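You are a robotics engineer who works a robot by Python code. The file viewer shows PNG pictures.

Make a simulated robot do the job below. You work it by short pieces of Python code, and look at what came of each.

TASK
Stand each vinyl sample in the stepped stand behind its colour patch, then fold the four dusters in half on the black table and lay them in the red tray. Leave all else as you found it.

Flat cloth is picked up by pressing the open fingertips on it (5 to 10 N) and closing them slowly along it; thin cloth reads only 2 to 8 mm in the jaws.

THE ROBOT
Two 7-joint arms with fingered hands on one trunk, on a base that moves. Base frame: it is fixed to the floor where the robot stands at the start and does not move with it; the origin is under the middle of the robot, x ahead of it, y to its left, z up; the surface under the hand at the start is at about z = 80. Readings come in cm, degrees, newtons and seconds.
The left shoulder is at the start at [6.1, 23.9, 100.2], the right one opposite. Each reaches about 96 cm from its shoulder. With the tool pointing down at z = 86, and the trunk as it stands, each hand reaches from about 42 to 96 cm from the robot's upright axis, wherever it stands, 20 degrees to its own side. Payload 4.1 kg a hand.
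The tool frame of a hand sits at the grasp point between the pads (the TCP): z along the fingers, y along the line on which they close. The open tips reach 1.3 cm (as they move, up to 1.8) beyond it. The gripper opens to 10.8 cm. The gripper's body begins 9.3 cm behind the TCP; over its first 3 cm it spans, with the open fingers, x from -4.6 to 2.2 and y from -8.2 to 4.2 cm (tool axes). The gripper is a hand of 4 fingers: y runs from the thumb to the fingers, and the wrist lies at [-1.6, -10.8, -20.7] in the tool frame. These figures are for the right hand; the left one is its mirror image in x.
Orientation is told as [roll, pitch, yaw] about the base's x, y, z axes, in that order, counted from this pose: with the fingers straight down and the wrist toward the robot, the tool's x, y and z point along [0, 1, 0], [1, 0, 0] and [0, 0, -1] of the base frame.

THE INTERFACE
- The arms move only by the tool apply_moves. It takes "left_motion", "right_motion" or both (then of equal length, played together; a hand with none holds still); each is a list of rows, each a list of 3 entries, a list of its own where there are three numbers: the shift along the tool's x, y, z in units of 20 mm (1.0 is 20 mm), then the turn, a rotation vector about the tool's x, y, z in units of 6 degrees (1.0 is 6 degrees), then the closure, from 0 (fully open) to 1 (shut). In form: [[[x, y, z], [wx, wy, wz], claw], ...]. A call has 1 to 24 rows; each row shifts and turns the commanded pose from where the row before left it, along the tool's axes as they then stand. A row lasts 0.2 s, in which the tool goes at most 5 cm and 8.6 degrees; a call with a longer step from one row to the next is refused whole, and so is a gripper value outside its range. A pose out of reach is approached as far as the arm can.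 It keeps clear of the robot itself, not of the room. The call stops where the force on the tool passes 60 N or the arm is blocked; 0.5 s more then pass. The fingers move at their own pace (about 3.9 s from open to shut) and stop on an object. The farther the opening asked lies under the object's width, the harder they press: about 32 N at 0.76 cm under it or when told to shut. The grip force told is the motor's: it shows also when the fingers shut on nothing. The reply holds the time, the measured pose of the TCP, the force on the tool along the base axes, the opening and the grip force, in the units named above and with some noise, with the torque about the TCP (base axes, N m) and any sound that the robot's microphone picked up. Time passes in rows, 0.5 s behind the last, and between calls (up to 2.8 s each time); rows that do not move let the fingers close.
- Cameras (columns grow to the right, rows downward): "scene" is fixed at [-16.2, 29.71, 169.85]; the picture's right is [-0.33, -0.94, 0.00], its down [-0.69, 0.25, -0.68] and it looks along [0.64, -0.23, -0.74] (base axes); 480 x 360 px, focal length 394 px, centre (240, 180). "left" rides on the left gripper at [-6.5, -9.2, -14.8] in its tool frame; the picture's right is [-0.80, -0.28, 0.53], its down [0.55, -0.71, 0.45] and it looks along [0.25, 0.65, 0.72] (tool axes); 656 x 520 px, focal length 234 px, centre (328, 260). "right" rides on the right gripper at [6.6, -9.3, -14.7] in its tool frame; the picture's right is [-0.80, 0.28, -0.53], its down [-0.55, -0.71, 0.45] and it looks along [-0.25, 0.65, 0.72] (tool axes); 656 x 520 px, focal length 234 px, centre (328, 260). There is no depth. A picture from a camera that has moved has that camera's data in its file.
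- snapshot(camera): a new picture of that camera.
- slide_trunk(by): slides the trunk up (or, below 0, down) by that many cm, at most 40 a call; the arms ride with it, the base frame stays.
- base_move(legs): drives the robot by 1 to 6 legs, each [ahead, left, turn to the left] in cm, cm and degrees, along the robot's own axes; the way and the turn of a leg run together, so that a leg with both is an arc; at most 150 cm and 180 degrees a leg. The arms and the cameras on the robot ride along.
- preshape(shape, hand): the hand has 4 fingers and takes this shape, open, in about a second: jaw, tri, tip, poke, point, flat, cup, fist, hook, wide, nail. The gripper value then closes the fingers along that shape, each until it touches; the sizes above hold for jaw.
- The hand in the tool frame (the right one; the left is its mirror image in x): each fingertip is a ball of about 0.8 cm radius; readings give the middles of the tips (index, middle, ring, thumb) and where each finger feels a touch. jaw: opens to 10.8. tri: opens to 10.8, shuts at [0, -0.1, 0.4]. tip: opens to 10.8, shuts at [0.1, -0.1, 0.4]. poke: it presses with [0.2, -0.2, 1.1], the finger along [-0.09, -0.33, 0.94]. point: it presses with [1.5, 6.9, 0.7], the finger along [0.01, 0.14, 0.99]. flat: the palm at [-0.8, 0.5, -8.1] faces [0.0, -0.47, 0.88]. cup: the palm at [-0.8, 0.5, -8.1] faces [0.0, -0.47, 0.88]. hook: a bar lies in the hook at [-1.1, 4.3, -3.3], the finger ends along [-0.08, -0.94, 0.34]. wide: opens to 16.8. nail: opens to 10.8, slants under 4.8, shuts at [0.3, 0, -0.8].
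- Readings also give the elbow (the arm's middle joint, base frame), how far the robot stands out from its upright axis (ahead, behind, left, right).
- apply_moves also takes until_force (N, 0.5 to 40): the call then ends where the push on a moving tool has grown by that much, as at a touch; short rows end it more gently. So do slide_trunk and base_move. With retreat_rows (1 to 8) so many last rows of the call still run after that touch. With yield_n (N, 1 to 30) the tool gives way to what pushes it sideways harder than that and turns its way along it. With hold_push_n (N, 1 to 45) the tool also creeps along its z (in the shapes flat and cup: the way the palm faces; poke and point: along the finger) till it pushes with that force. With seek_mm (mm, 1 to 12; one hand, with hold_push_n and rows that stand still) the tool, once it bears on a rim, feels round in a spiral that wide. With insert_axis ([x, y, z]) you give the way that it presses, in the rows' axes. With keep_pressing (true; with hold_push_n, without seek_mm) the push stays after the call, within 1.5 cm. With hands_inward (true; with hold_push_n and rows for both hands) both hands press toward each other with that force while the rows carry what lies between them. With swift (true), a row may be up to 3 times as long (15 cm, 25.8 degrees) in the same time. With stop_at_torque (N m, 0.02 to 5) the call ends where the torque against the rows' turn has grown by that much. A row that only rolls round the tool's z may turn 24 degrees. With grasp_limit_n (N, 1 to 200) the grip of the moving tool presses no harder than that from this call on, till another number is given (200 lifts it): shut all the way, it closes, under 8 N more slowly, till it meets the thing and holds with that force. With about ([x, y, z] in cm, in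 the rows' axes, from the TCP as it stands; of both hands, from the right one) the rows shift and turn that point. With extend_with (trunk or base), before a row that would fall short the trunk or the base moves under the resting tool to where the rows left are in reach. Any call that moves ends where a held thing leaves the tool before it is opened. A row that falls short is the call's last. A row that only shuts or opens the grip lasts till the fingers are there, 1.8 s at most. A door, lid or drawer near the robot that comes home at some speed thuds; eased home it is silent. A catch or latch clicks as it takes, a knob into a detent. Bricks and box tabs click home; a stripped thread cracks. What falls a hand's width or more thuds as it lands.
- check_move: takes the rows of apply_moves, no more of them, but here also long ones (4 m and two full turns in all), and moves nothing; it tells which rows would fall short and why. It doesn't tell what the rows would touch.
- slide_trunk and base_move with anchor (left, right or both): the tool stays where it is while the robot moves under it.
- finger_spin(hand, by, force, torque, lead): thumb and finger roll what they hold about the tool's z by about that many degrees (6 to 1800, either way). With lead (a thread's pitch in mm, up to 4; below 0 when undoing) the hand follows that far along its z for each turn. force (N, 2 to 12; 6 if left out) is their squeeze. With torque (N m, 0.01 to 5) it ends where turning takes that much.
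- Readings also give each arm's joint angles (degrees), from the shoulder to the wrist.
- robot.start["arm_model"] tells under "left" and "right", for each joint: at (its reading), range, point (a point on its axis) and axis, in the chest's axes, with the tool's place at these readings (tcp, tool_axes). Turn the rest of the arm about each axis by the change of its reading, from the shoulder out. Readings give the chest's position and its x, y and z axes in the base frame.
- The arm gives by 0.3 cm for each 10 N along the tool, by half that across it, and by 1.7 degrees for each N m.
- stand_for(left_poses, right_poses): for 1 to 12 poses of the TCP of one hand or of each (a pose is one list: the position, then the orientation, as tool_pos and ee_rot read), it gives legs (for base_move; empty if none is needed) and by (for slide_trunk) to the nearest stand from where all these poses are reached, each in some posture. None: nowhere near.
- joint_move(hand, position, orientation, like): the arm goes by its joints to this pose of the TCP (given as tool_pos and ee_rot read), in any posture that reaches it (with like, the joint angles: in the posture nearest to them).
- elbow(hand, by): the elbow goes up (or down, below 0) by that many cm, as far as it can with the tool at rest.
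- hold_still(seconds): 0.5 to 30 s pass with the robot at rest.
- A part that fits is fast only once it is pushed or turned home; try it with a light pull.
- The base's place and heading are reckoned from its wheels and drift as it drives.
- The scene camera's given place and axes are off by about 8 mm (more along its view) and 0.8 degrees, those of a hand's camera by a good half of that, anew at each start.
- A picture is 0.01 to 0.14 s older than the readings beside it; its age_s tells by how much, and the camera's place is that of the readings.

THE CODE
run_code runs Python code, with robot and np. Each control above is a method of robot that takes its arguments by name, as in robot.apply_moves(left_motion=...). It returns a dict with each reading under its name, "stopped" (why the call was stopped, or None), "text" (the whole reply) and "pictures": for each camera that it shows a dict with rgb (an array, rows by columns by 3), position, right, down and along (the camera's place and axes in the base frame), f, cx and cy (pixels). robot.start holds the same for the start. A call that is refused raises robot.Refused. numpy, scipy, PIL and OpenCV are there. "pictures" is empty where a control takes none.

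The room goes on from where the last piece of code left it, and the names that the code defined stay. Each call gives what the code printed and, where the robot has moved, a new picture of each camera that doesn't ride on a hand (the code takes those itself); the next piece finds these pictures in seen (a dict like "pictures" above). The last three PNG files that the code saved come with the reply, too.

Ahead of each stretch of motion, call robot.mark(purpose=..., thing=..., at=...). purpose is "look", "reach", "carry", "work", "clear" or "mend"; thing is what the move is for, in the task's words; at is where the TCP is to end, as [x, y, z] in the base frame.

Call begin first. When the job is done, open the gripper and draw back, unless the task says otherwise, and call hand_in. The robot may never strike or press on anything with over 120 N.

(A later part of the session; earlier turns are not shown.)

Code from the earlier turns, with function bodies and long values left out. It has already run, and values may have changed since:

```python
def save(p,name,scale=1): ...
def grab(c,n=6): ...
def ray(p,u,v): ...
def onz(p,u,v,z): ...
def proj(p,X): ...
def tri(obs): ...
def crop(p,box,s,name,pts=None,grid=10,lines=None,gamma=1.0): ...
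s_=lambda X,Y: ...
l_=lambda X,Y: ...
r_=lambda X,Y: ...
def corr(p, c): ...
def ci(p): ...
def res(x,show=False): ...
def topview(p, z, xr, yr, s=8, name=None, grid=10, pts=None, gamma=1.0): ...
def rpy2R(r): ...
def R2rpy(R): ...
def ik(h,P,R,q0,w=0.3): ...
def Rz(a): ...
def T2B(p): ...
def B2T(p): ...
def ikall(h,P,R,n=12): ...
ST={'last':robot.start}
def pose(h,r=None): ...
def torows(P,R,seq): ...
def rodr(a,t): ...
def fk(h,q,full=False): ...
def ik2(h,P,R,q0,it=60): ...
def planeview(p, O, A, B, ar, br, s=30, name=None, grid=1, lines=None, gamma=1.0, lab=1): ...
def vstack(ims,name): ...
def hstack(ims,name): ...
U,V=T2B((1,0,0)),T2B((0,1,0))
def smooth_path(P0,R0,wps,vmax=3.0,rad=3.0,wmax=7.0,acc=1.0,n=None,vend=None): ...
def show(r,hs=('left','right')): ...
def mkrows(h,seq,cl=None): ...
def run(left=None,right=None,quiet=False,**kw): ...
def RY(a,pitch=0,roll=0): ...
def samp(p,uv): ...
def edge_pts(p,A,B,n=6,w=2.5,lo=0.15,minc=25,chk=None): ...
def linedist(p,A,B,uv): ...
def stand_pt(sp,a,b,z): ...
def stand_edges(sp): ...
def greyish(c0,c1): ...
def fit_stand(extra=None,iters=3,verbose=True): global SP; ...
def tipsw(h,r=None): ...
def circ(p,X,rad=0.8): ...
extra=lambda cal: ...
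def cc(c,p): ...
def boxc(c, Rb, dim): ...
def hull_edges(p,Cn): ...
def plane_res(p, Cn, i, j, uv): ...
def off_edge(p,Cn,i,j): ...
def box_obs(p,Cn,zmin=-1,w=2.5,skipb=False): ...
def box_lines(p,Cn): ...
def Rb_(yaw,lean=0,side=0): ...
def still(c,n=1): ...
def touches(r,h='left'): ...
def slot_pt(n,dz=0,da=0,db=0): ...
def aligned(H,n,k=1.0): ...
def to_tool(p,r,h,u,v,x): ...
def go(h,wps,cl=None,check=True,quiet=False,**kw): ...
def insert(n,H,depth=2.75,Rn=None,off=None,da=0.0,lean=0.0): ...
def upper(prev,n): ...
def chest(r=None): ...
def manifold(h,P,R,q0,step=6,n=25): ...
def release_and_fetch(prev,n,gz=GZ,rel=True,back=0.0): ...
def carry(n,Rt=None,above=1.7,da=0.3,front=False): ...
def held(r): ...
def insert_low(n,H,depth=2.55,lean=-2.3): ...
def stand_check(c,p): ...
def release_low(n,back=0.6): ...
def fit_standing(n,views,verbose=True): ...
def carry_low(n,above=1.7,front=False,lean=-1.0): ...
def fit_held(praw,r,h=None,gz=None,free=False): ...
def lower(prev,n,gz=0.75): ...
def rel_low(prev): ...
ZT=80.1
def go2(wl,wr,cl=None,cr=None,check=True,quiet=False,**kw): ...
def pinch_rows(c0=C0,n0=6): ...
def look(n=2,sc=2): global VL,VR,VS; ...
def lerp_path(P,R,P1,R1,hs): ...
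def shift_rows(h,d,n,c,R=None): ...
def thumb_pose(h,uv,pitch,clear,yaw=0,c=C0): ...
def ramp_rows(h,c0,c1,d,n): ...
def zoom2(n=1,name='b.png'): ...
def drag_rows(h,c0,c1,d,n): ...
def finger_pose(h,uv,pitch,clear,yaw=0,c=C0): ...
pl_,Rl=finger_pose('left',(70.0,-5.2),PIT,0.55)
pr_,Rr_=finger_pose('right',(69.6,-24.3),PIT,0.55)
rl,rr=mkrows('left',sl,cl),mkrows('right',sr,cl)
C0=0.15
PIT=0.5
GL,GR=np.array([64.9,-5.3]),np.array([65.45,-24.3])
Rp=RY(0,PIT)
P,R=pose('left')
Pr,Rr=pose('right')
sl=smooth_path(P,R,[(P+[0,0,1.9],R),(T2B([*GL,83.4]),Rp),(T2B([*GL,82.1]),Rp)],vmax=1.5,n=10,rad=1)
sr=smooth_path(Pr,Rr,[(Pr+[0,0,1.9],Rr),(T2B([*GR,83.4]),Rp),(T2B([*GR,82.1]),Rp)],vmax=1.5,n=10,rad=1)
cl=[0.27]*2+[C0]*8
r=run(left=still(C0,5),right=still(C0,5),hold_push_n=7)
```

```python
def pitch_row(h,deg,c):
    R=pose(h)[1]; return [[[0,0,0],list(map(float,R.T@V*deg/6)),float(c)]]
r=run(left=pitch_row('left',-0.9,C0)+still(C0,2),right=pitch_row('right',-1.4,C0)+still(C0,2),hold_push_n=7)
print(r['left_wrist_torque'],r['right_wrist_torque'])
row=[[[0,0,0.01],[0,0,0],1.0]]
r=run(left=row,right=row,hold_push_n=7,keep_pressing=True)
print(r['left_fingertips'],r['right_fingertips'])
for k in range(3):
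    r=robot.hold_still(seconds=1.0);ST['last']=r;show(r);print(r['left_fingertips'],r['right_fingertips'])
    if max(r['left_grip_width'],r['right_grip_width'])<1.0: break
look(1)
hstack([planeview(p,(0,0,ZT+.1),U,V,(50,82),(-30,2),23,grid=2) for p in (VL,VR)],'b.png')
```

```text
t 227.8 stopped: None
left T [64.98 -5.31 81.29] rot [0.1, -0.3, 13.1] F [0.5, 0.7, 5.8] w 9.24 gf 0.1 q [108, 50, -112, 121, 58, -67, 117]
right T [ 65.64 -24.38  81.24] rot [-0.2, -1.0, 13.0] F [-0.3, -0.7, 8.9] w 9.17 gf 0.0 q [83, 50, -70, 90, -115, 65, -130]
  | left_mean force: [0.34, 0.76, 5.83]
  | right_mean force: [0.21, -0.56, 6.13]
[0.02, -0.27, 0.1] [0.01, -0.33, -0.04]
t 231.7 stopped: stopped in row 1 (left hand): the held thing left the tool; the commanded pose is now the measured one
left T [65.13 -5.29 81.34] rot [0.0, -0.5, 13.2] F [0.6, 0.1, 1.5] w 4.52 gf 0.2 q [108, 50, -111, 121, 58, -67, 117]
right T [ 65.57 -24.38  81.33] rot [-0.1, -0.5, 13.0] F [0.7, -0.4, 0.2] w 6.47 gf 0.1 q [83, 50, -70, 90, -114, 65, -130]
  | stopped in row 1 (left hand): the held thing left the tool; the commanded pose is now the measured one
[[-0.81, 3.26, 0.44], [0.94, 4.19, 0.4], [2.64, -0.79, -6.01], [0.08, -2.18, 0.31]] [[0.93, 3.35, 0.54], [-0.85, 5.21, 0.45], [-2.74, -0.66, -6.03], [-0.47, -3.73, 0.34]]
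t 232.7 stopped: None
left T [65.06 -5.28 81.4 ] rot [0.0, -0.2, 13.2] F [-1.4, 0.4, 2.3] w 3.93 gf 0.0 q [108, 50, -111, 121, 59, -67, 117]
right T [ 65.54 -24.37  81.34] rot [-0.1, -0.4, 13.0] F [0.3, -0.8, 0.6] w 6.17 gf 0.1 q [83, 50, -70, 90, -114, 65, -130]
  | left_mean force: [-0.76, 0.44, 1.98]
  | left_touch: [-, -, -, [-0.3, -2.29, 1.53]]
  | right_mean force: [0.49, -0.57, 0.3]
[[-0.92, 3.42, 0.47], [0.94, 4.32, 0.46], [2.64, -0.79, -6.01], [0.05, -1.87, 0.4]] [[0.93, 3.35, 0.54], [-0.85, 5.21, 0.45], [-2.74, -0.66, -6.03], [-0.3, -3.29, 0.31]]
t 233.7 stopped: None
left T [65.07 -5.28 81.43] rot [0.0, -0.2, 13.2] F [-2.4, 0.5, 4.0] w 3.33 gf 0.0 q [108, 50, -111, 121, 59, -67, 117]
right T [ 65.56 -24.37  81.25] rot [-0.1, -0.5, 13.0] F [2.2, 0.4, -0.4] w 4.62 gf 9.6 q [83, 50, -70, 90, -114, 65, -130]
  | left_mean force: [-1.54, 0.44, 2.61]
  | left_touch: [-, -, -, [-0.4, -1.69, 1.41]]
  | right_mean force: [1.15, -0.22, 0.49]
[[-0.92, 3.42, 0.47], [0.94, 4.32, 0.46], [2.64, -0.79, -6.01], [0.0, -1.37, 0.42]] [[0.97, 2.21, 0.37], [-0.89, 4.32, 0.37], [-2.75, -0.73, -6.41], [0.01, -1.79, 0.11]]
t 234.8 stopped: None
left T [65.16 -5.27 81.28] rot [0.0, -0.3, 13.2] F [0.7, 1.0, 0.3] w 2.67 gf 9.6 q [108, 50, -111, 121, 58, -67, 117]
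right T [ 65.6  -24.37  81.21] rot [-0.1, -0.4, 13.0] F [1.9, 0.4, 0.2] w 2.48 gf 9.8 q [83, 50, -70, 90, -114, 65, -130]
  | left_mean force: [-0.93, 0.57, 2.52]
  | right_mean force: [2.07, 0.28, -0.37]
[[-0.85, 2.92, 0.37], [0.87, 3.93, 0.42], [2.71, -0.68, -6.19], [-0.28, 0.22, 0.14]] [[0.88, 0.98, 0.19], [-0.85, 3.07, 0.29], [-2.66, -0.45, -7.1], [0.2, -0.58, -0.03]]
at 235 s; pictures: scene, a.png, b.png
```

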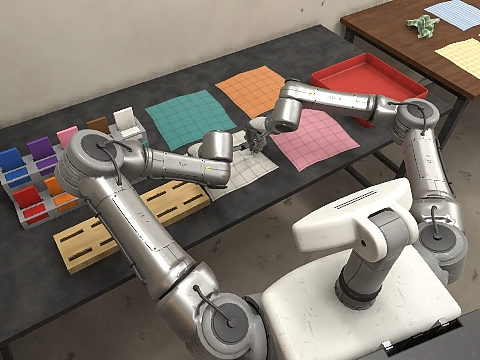

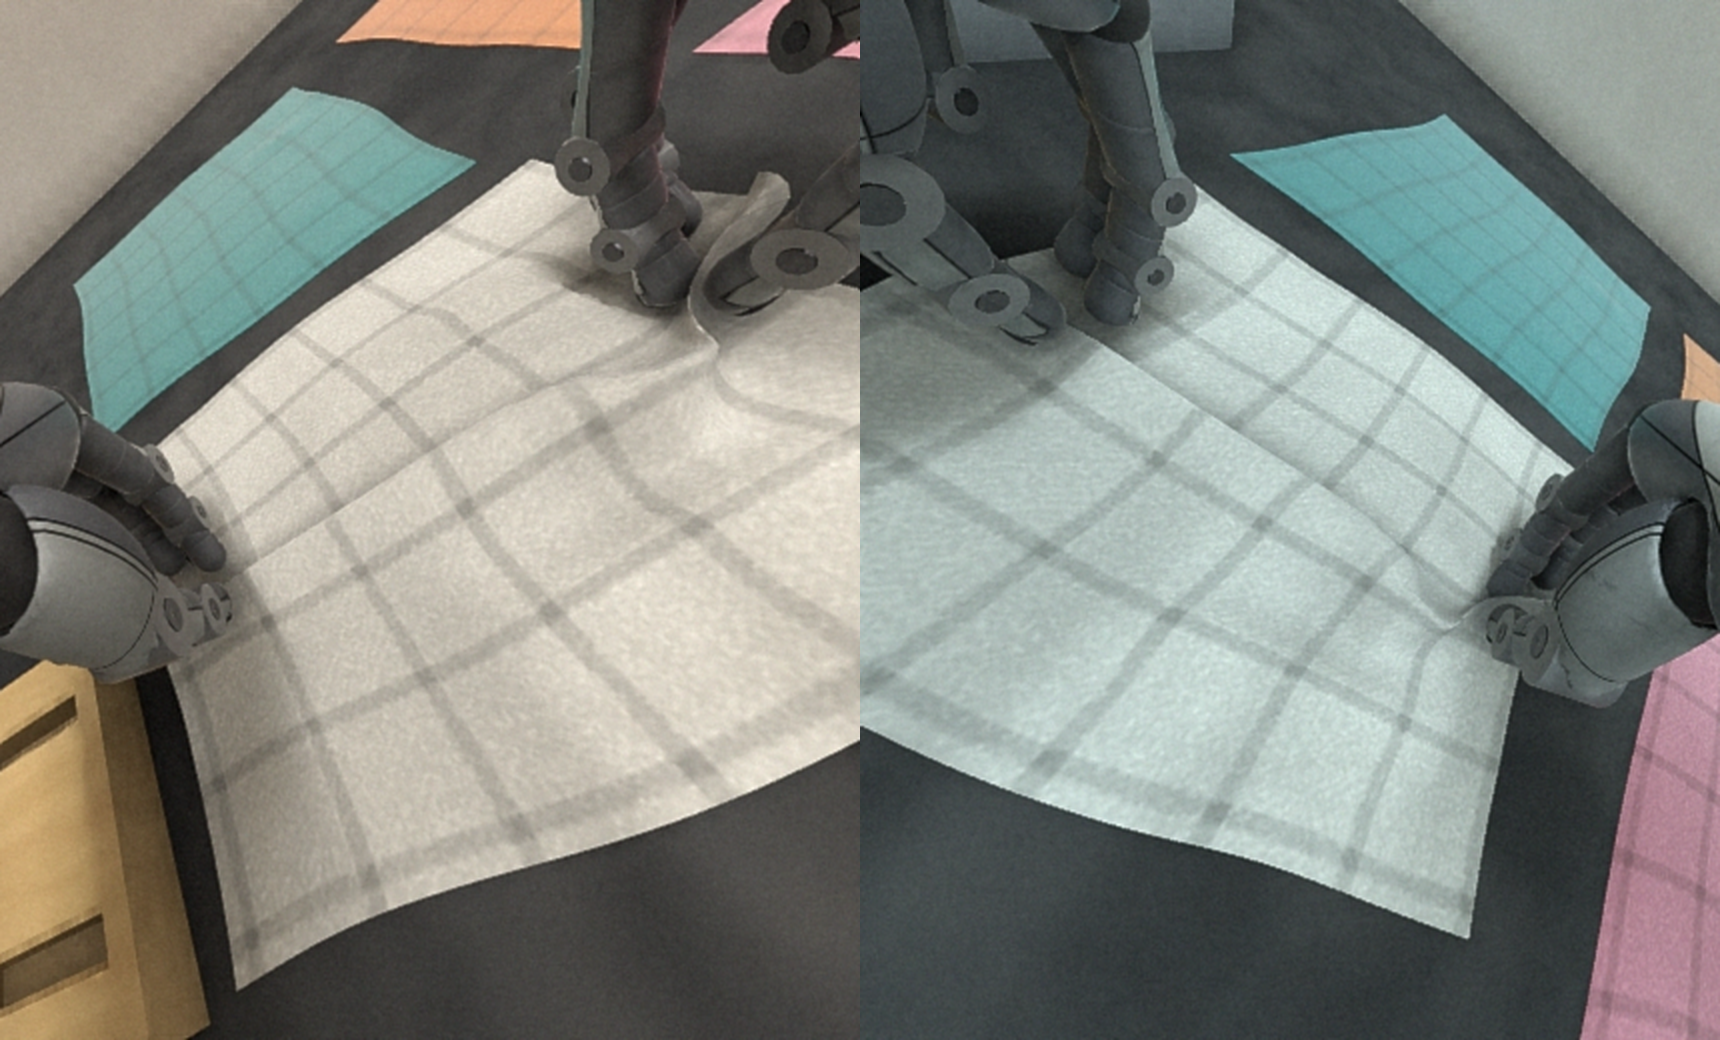

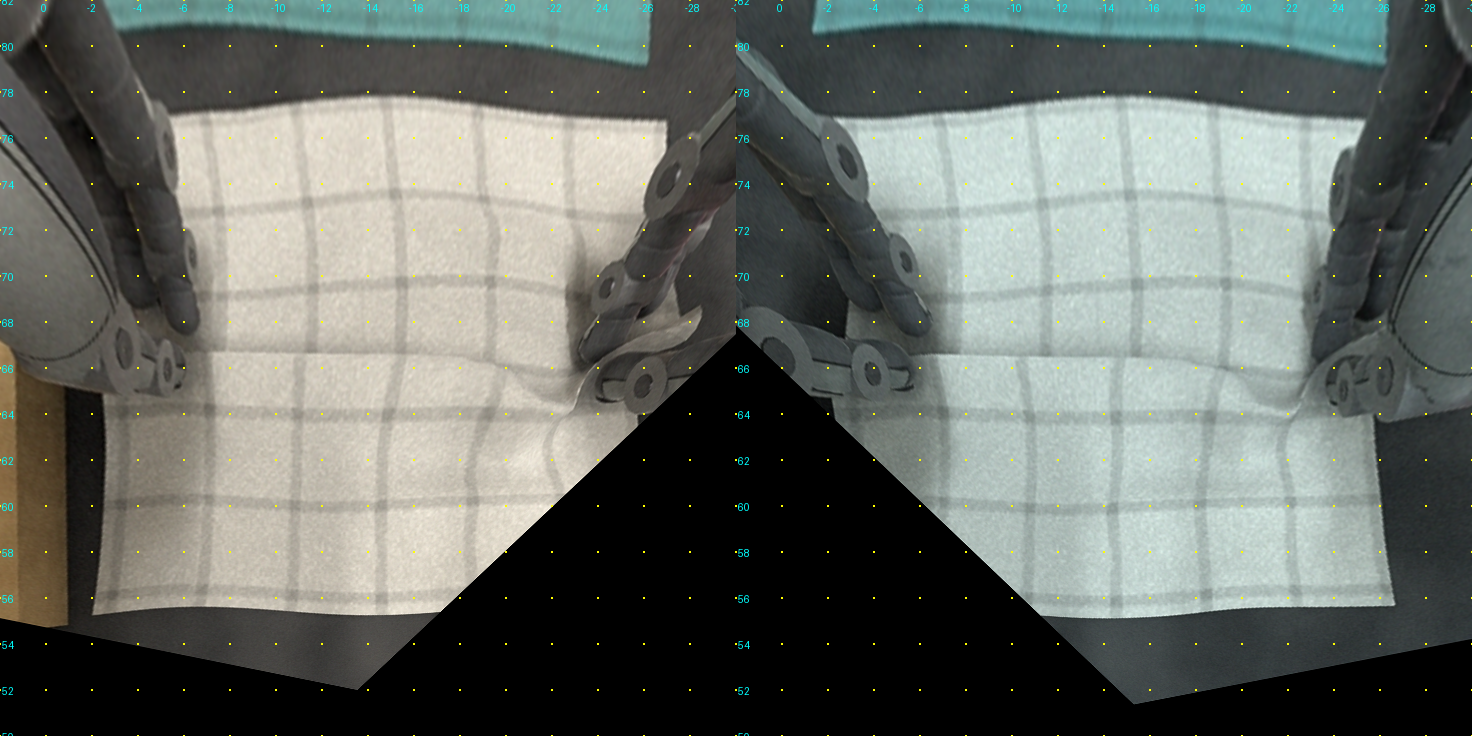

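```python
r=run(left=still(1.0,1),right=still(1.0,1),grasp_limit_n=15)
print(r['left_fingertips'],r['right_fingertips'])
_=zoom2(1)
```

```text
t 235.6 stopped: None
left T [65.11 -5.27 81.29] rot [0.0, -0.3, 13.2] F [0.3, 1.0, 0.0] w 1.45 gf 14.9 q [108, 50, -111, 121, 58, -67, 117]
right T [ 65.57 -24.37  81.3 ] rot [-0.1, -0.4, 13.0] F [1.7, -0.1, 0.8] w 1.49 gf 14.8 q [83, 50, -70, 90, -114, 65, -130]
  | left_mean force: [0.28, 1.05, -0.07]
  | right_mean force: [1.69, 0.2, 0.06]
[[-0.86, 2.3, 0.39], [0.84, 2.75, 0.22], [2.71, -0.58, -6.89], [-0.57, 1.35, -0.15]] [[0.94, 0.86, 0.41], [-0.99, 2.22, 0.27], [-2.66, -0.45, -7.1], [0.16, -0.39, 0.02]]
at 236 s; pictures: scene, b.png
```

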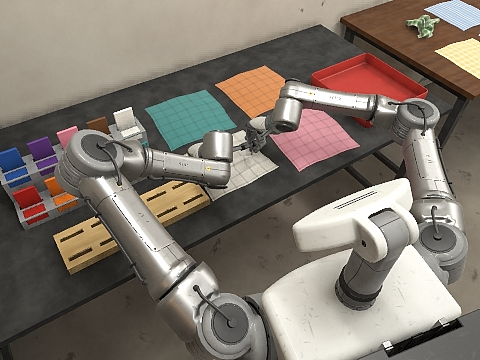

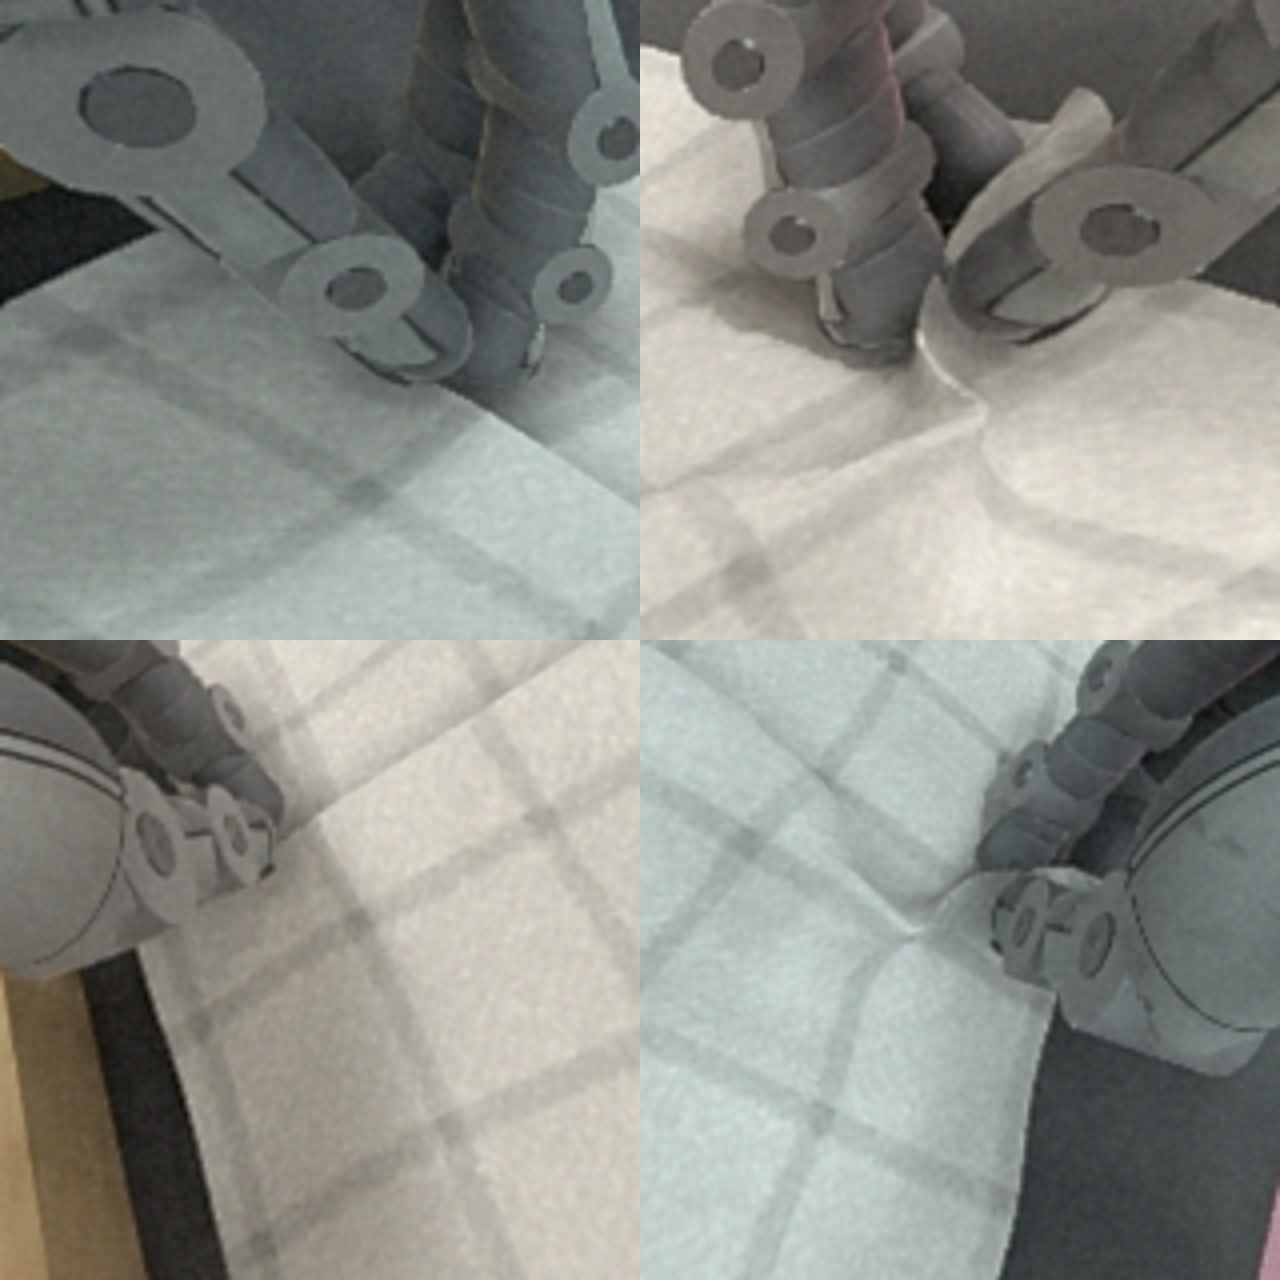

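```python
C0=0.4; PIT=5
pl_,Rl=finger_pose('left',(68.7,-4.6),PIT,0.55,c=C0)
robot.mark(purpose='mend',thing='white duster',at=list(pl_-3.3*U))
P,R=pose('left')
sl=smooth_path(P,R,[(P+[0,0,2.0],R),(pl_+[0,0,1.5],Rl),(pl_,Rl)],vmax=.5,n=13,rad=.7)
r=run(left=mkrows('left',sl,[1.0]+[C0]*12))
print(r['left_fingertips'])
robot.mark(purpose='work',thing='white duster',at=list(pl_-3.3*U))
r=run(left=still(C0,3)+shift_rows('left',-3.6*U,7,C0),hold_push_n=5)
print(r['left_fingertips'])
look(1)
hstack([planeview(p,(0,0,ZT+.1),U,V,(50,82),(-30,2),23,grid=2) for p in (VL,VR)],'b.png')
```

```text
t 239.0 stopped: None
left T [64.76 -4.59 82.13] rot [0.1, 4.9, 13.1] F [-0.1, 0.1, -0.4] w 6.53 gf 0.0 q [109, 51, -109, 119, 66, -65, 111]
[[-0.91, 4.02, 0.44], [0.85, 4.01, 0.38], [2.67, -0.72, -5.93], [0.38, -3.98, 0.36]]
t 241.5 stopped: None
left T [61.19 -4.62 81.6 ] rot [0.1, 4.5, 13.1] F [3.8, 0.2, 2.8] w 6.37 gf 0.1 q [108, 52, -109, 126, 64, -68, 116]
[[-0.93, 3.99, 0.42], [0.87, 3.91, 0.38], [2.67, -0.72, -5.93], [0.38, -3.98, 0.36]]
at 242 s; pictures: scene, a.png, b.png
```

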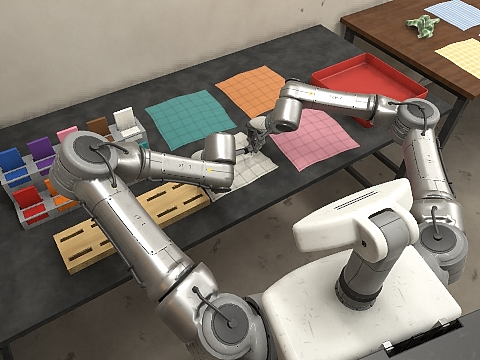

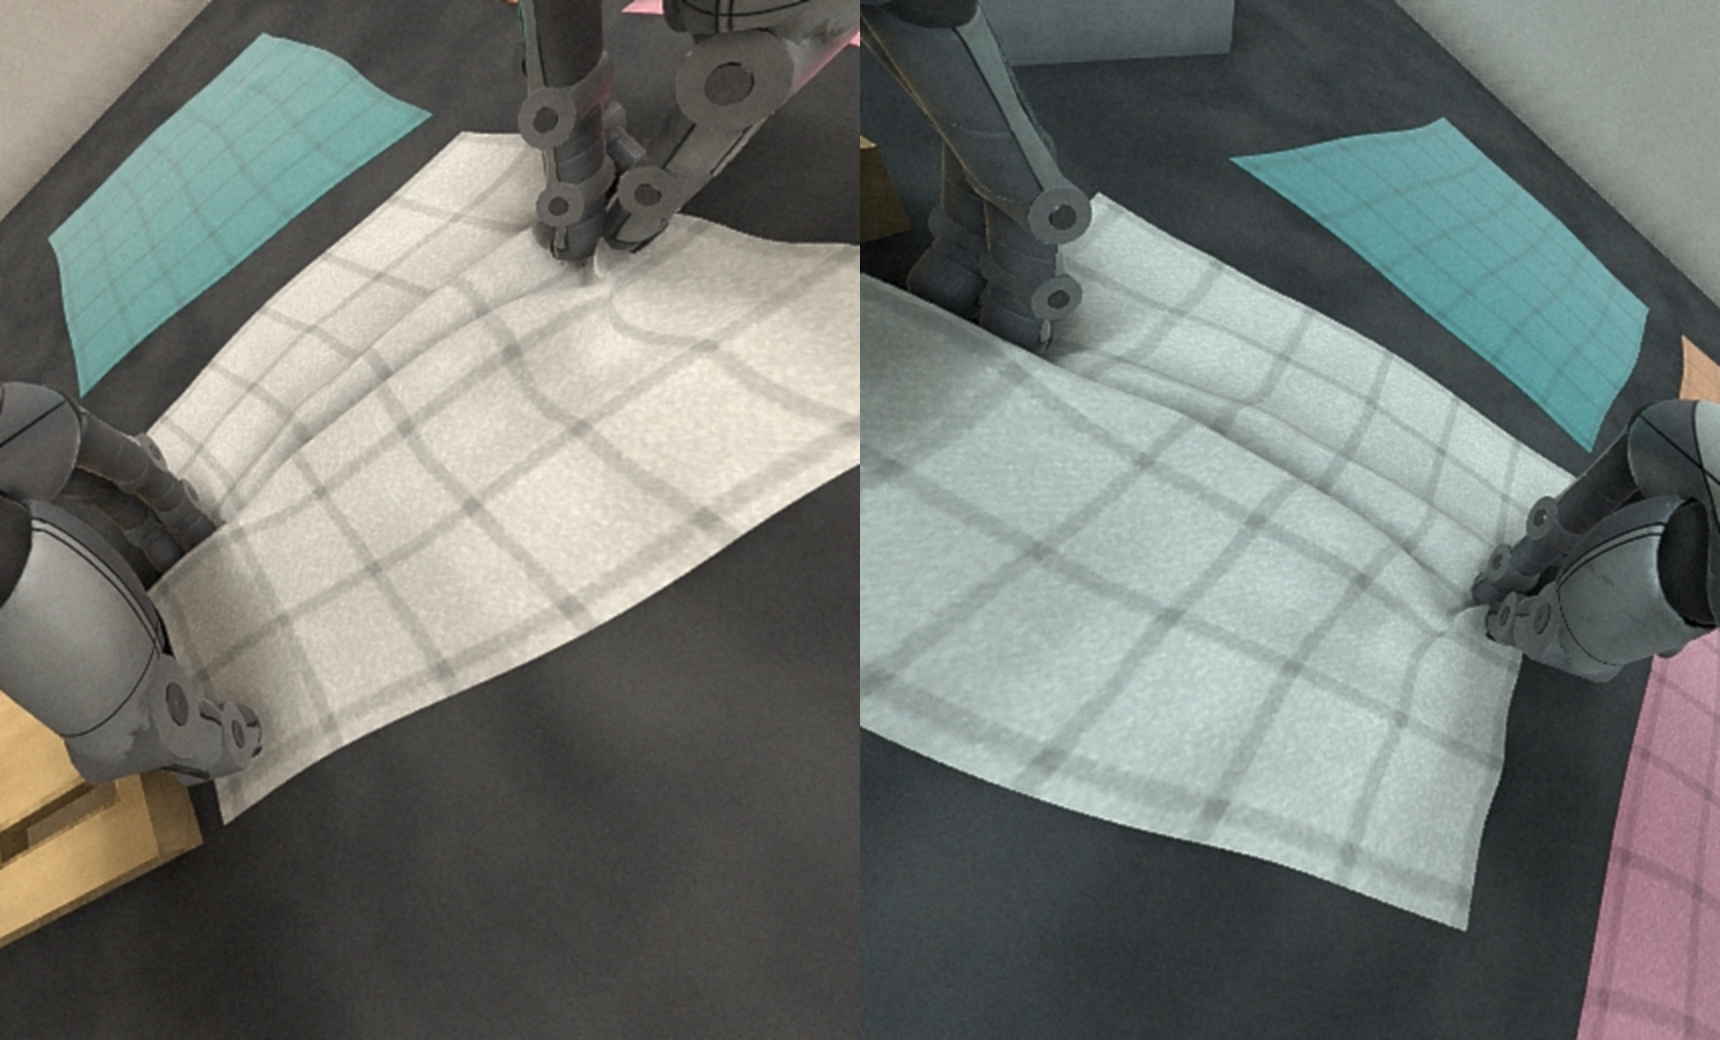

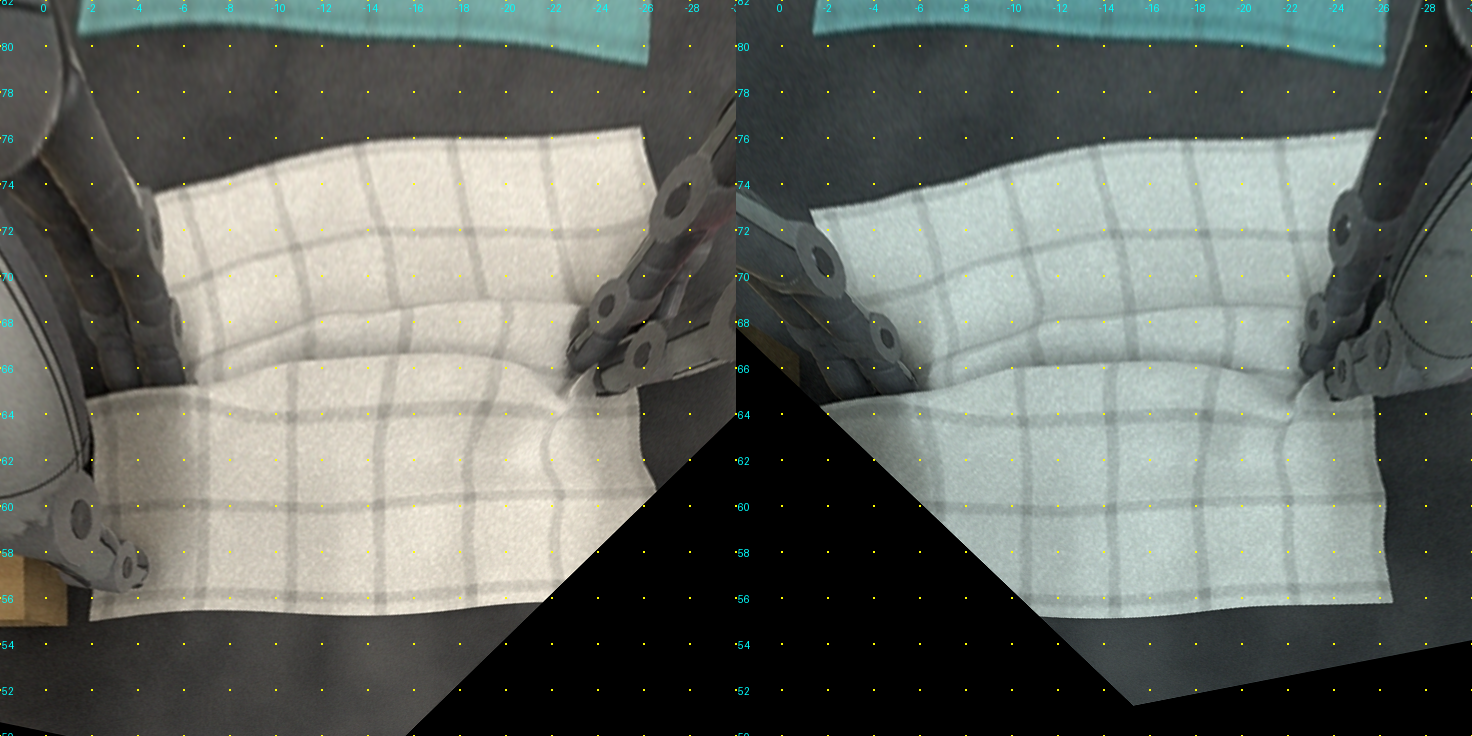

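```python
robot.mark(purpose='mend',thing='white duster',at=list(pose('left')[0]+7*U))
r=run(left=shift_rows('left',7.2*U,9,C0),hold_push_n=5)
look(1)
hstack([planeview(p,(0,0,ZT+.1),U,V,(50,82),(-30,2),23,grid=2) for p in (VL,VR)],'b.png')
```

```text
t 244.1 stopped: None
left T [68.1  -4.77 81.63] rot [-0.1, 4.4, 12.9] F [-2.3, -2.0, 5.7] w 6.47 gf 0.0 q [106, 50, -108, 113, 66, -64, 106]
at 244 s; pictures: scene, a.png, b.png
```

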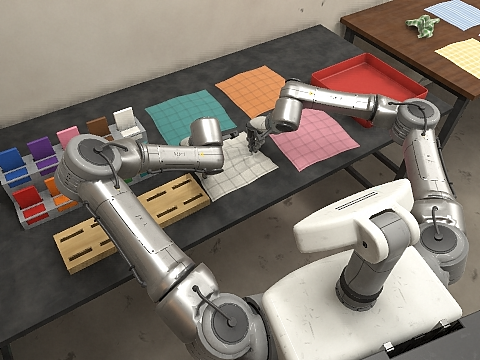

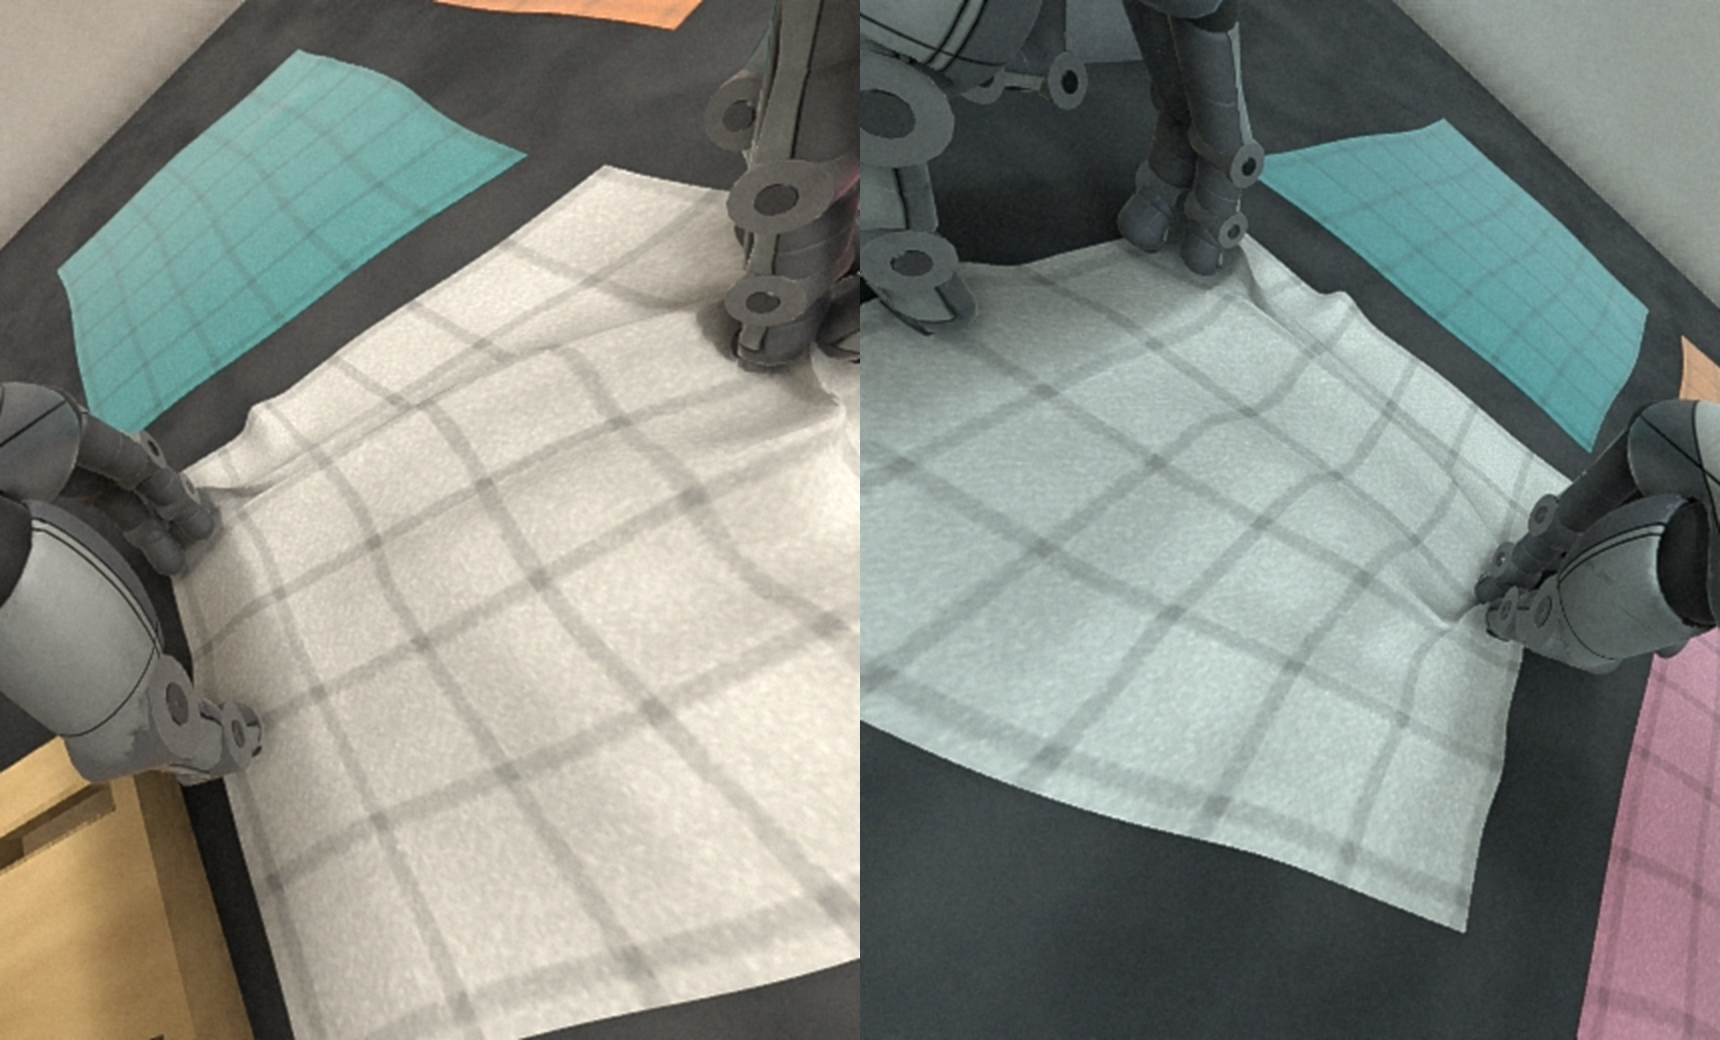

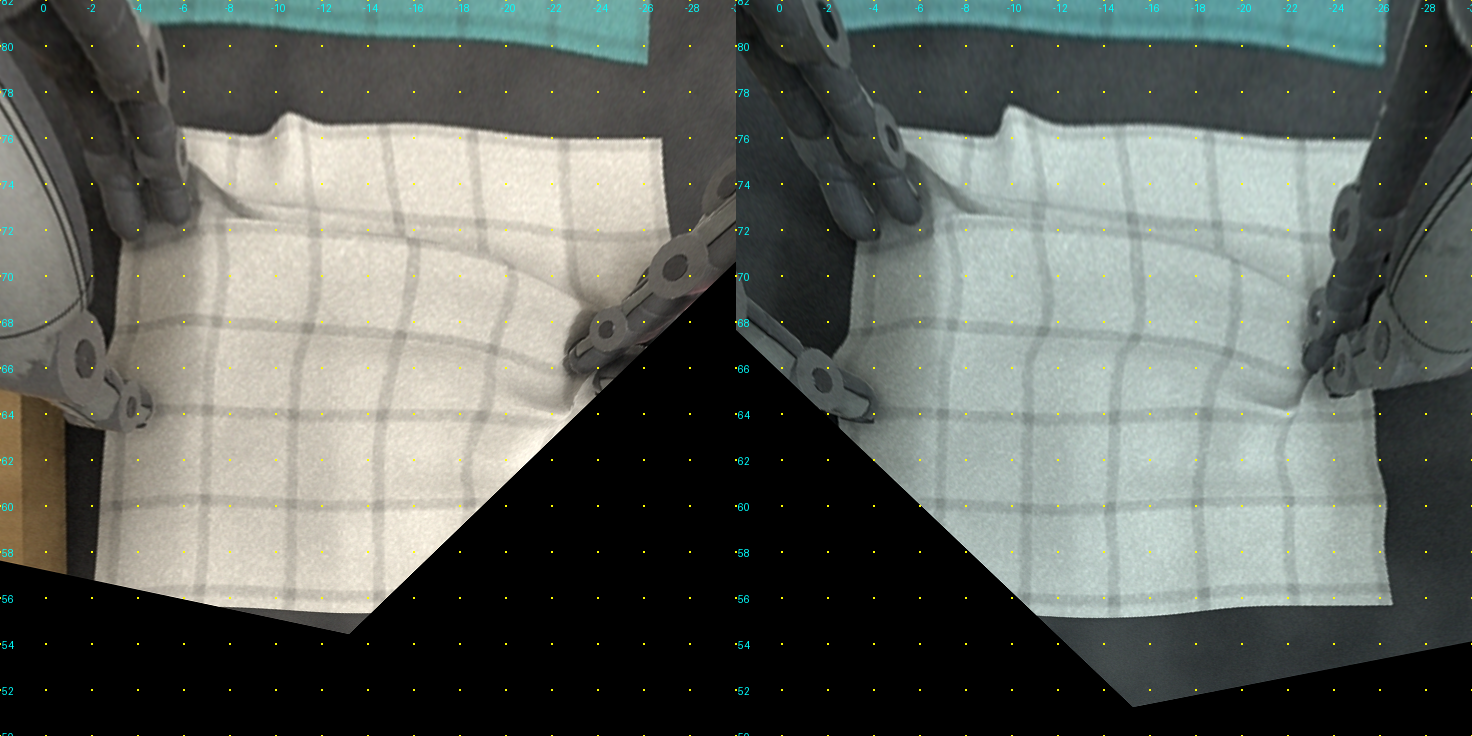

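```python
robot.mark(purpose='work',thing='white duster',at=list(pose('left')[0]-4.2*U))
def drag_rows(h,c0,c1,d,n,start=0.0):
    R=pose(h)[1]; w=np.sin(np.linspace(0,np.pi,n+2)[1:-1])**0.5; w/=w.sum(); cs=np.cumsum(w)
    return [[list(map(float,R.T@(np.array(d)*x)/2)),[0,0,0],float(c0+(c1-c0)*np.clip((k-start)/(1-start),0,1))] for x,k in zip(w,cs)]
r=run(left=drag_rows('left',0.4,0.62,-4.4*U+np.array([0,0,-.1]),9,0.25))
print(r['left_fingertips'])
look(1)
hstack([planeview(p,(0,0,ZT+.1),U,V,(50,82),(-30,2),23,grid=2) for p in (VL,VR)],'b.png')
```

```text
t 246.6 stopped: None
left T [63.97 -4.65 81.42] rot [0.1, 4.3, 13.1] F [-0.5, -0.4, 5.5] w 4.29 gf 0.1 q [106, 52, -107, 121, 64, -68, 112]
[[-0.92, 2.22, 0.19], [0.92, 3.78, 0.24], [2.73, -0.77, -6.29], [0.02, -1.76, 0.07]]
at 247 s; pictures: scene, a.png, b.png
```

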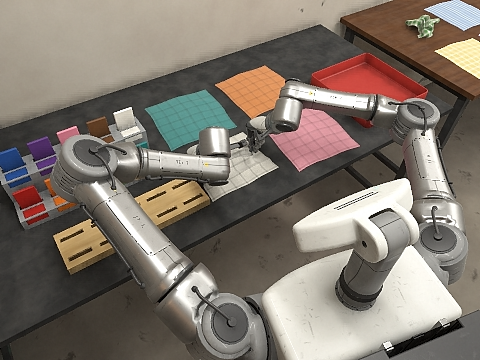

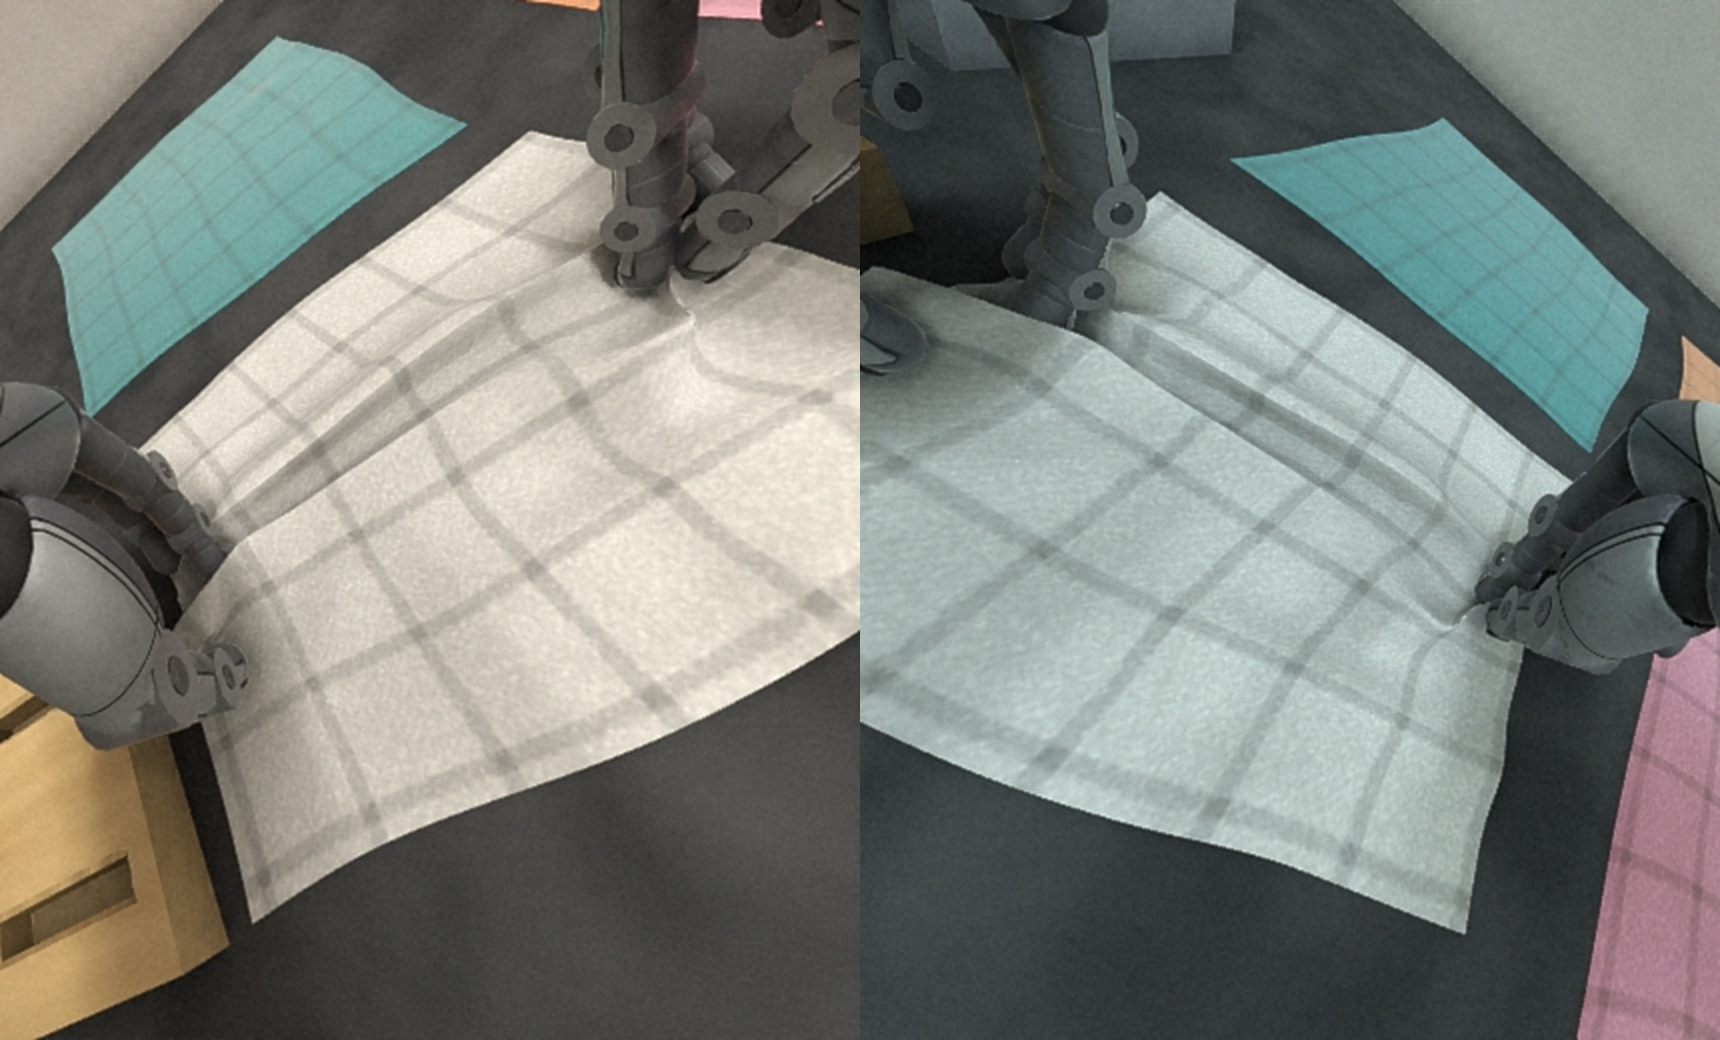

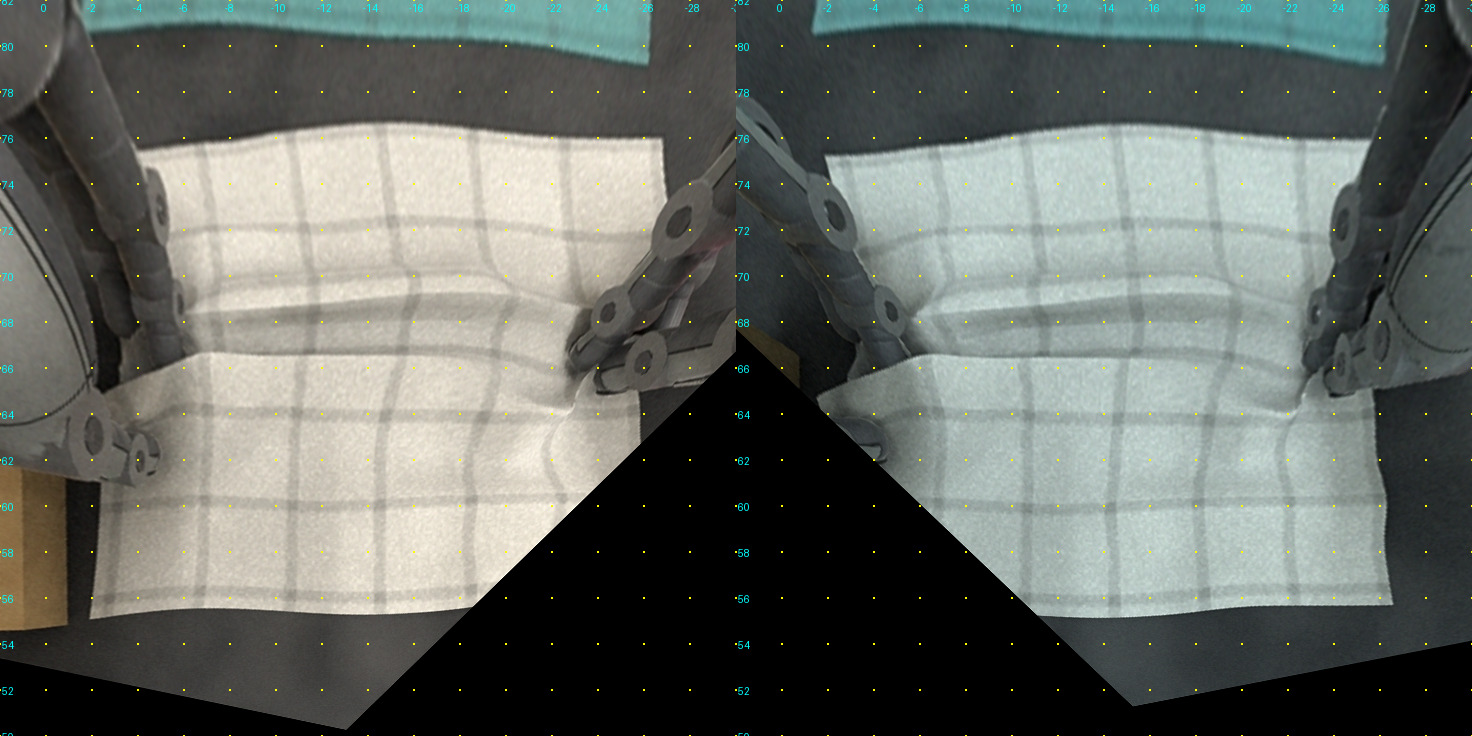

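```python
import inspect
look(3); zoom2(3)
print(ST['last']['text'])
```

```text
time_s: 246.6
left_tool_pos: [63.32, 10.19, 81.42]
left_ee_rot: [0.1, 4.3, 13.1]
left_wrist_force: [-0.5, -0.4, 5.5]
left_wrist_torque: [0.22, -0.12, 0.2]
left_grip_width: 4.29
left_grip_force: 0.1
left_shape: tri
left_fingertips: [[-0.92, 2.22, 0.19], [0.92, 3.78, 0.24], [2.73, -0.77, -6.29], [0.02, -1.76, 0.07]]
left_joint angles: [106.0, 51.7, -107.2, 120.9, 64.0, -67.7, 112.1]
left_elbow: [41.3, 39.0, 116.1]
right_tool_pos: [69.4, -8.62, 81.42]
right_ee_rot: [0.0, -0.5, 13.0]
right_wrist_force: [0.9, -0.3, 2.0]
right_wrist_torque: [0.11, 0.21, 0.07]
right_grip_width: 0.0
right_grip_force: 14.9
right_shape: tri
right_fingertips: [[1.14, 0.81, 0.6], [-1.09, 1.41, 0.2], [-2.66, -0.45, -7.1], [0.18, -0.08, 0.3]]
right_joint angles: [83.0, 50.2, -70.2, 90.3, -114.3, 65.3, -130.3]
right_elbow: [42.8, -41.8, 104.2]
left joints allow a turn about the tool's z of: [60.0, -60.0]
trunk travel left (down, up): [-50.6, 43.4]
robot x, y, heading: [0.17, -0.29, -0.0]
stands out: [76.0, 29.0, 47.0, 49.0]
chest position: [0.39, -0.02, 99.86]
chest axes: [[1.0, -0.0001, -0.0039], [0.0001, 1.0, 0.0002], [0.0039, -0.0002, 1.0]]
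at 248 s; pictures: a.png, b.png
```

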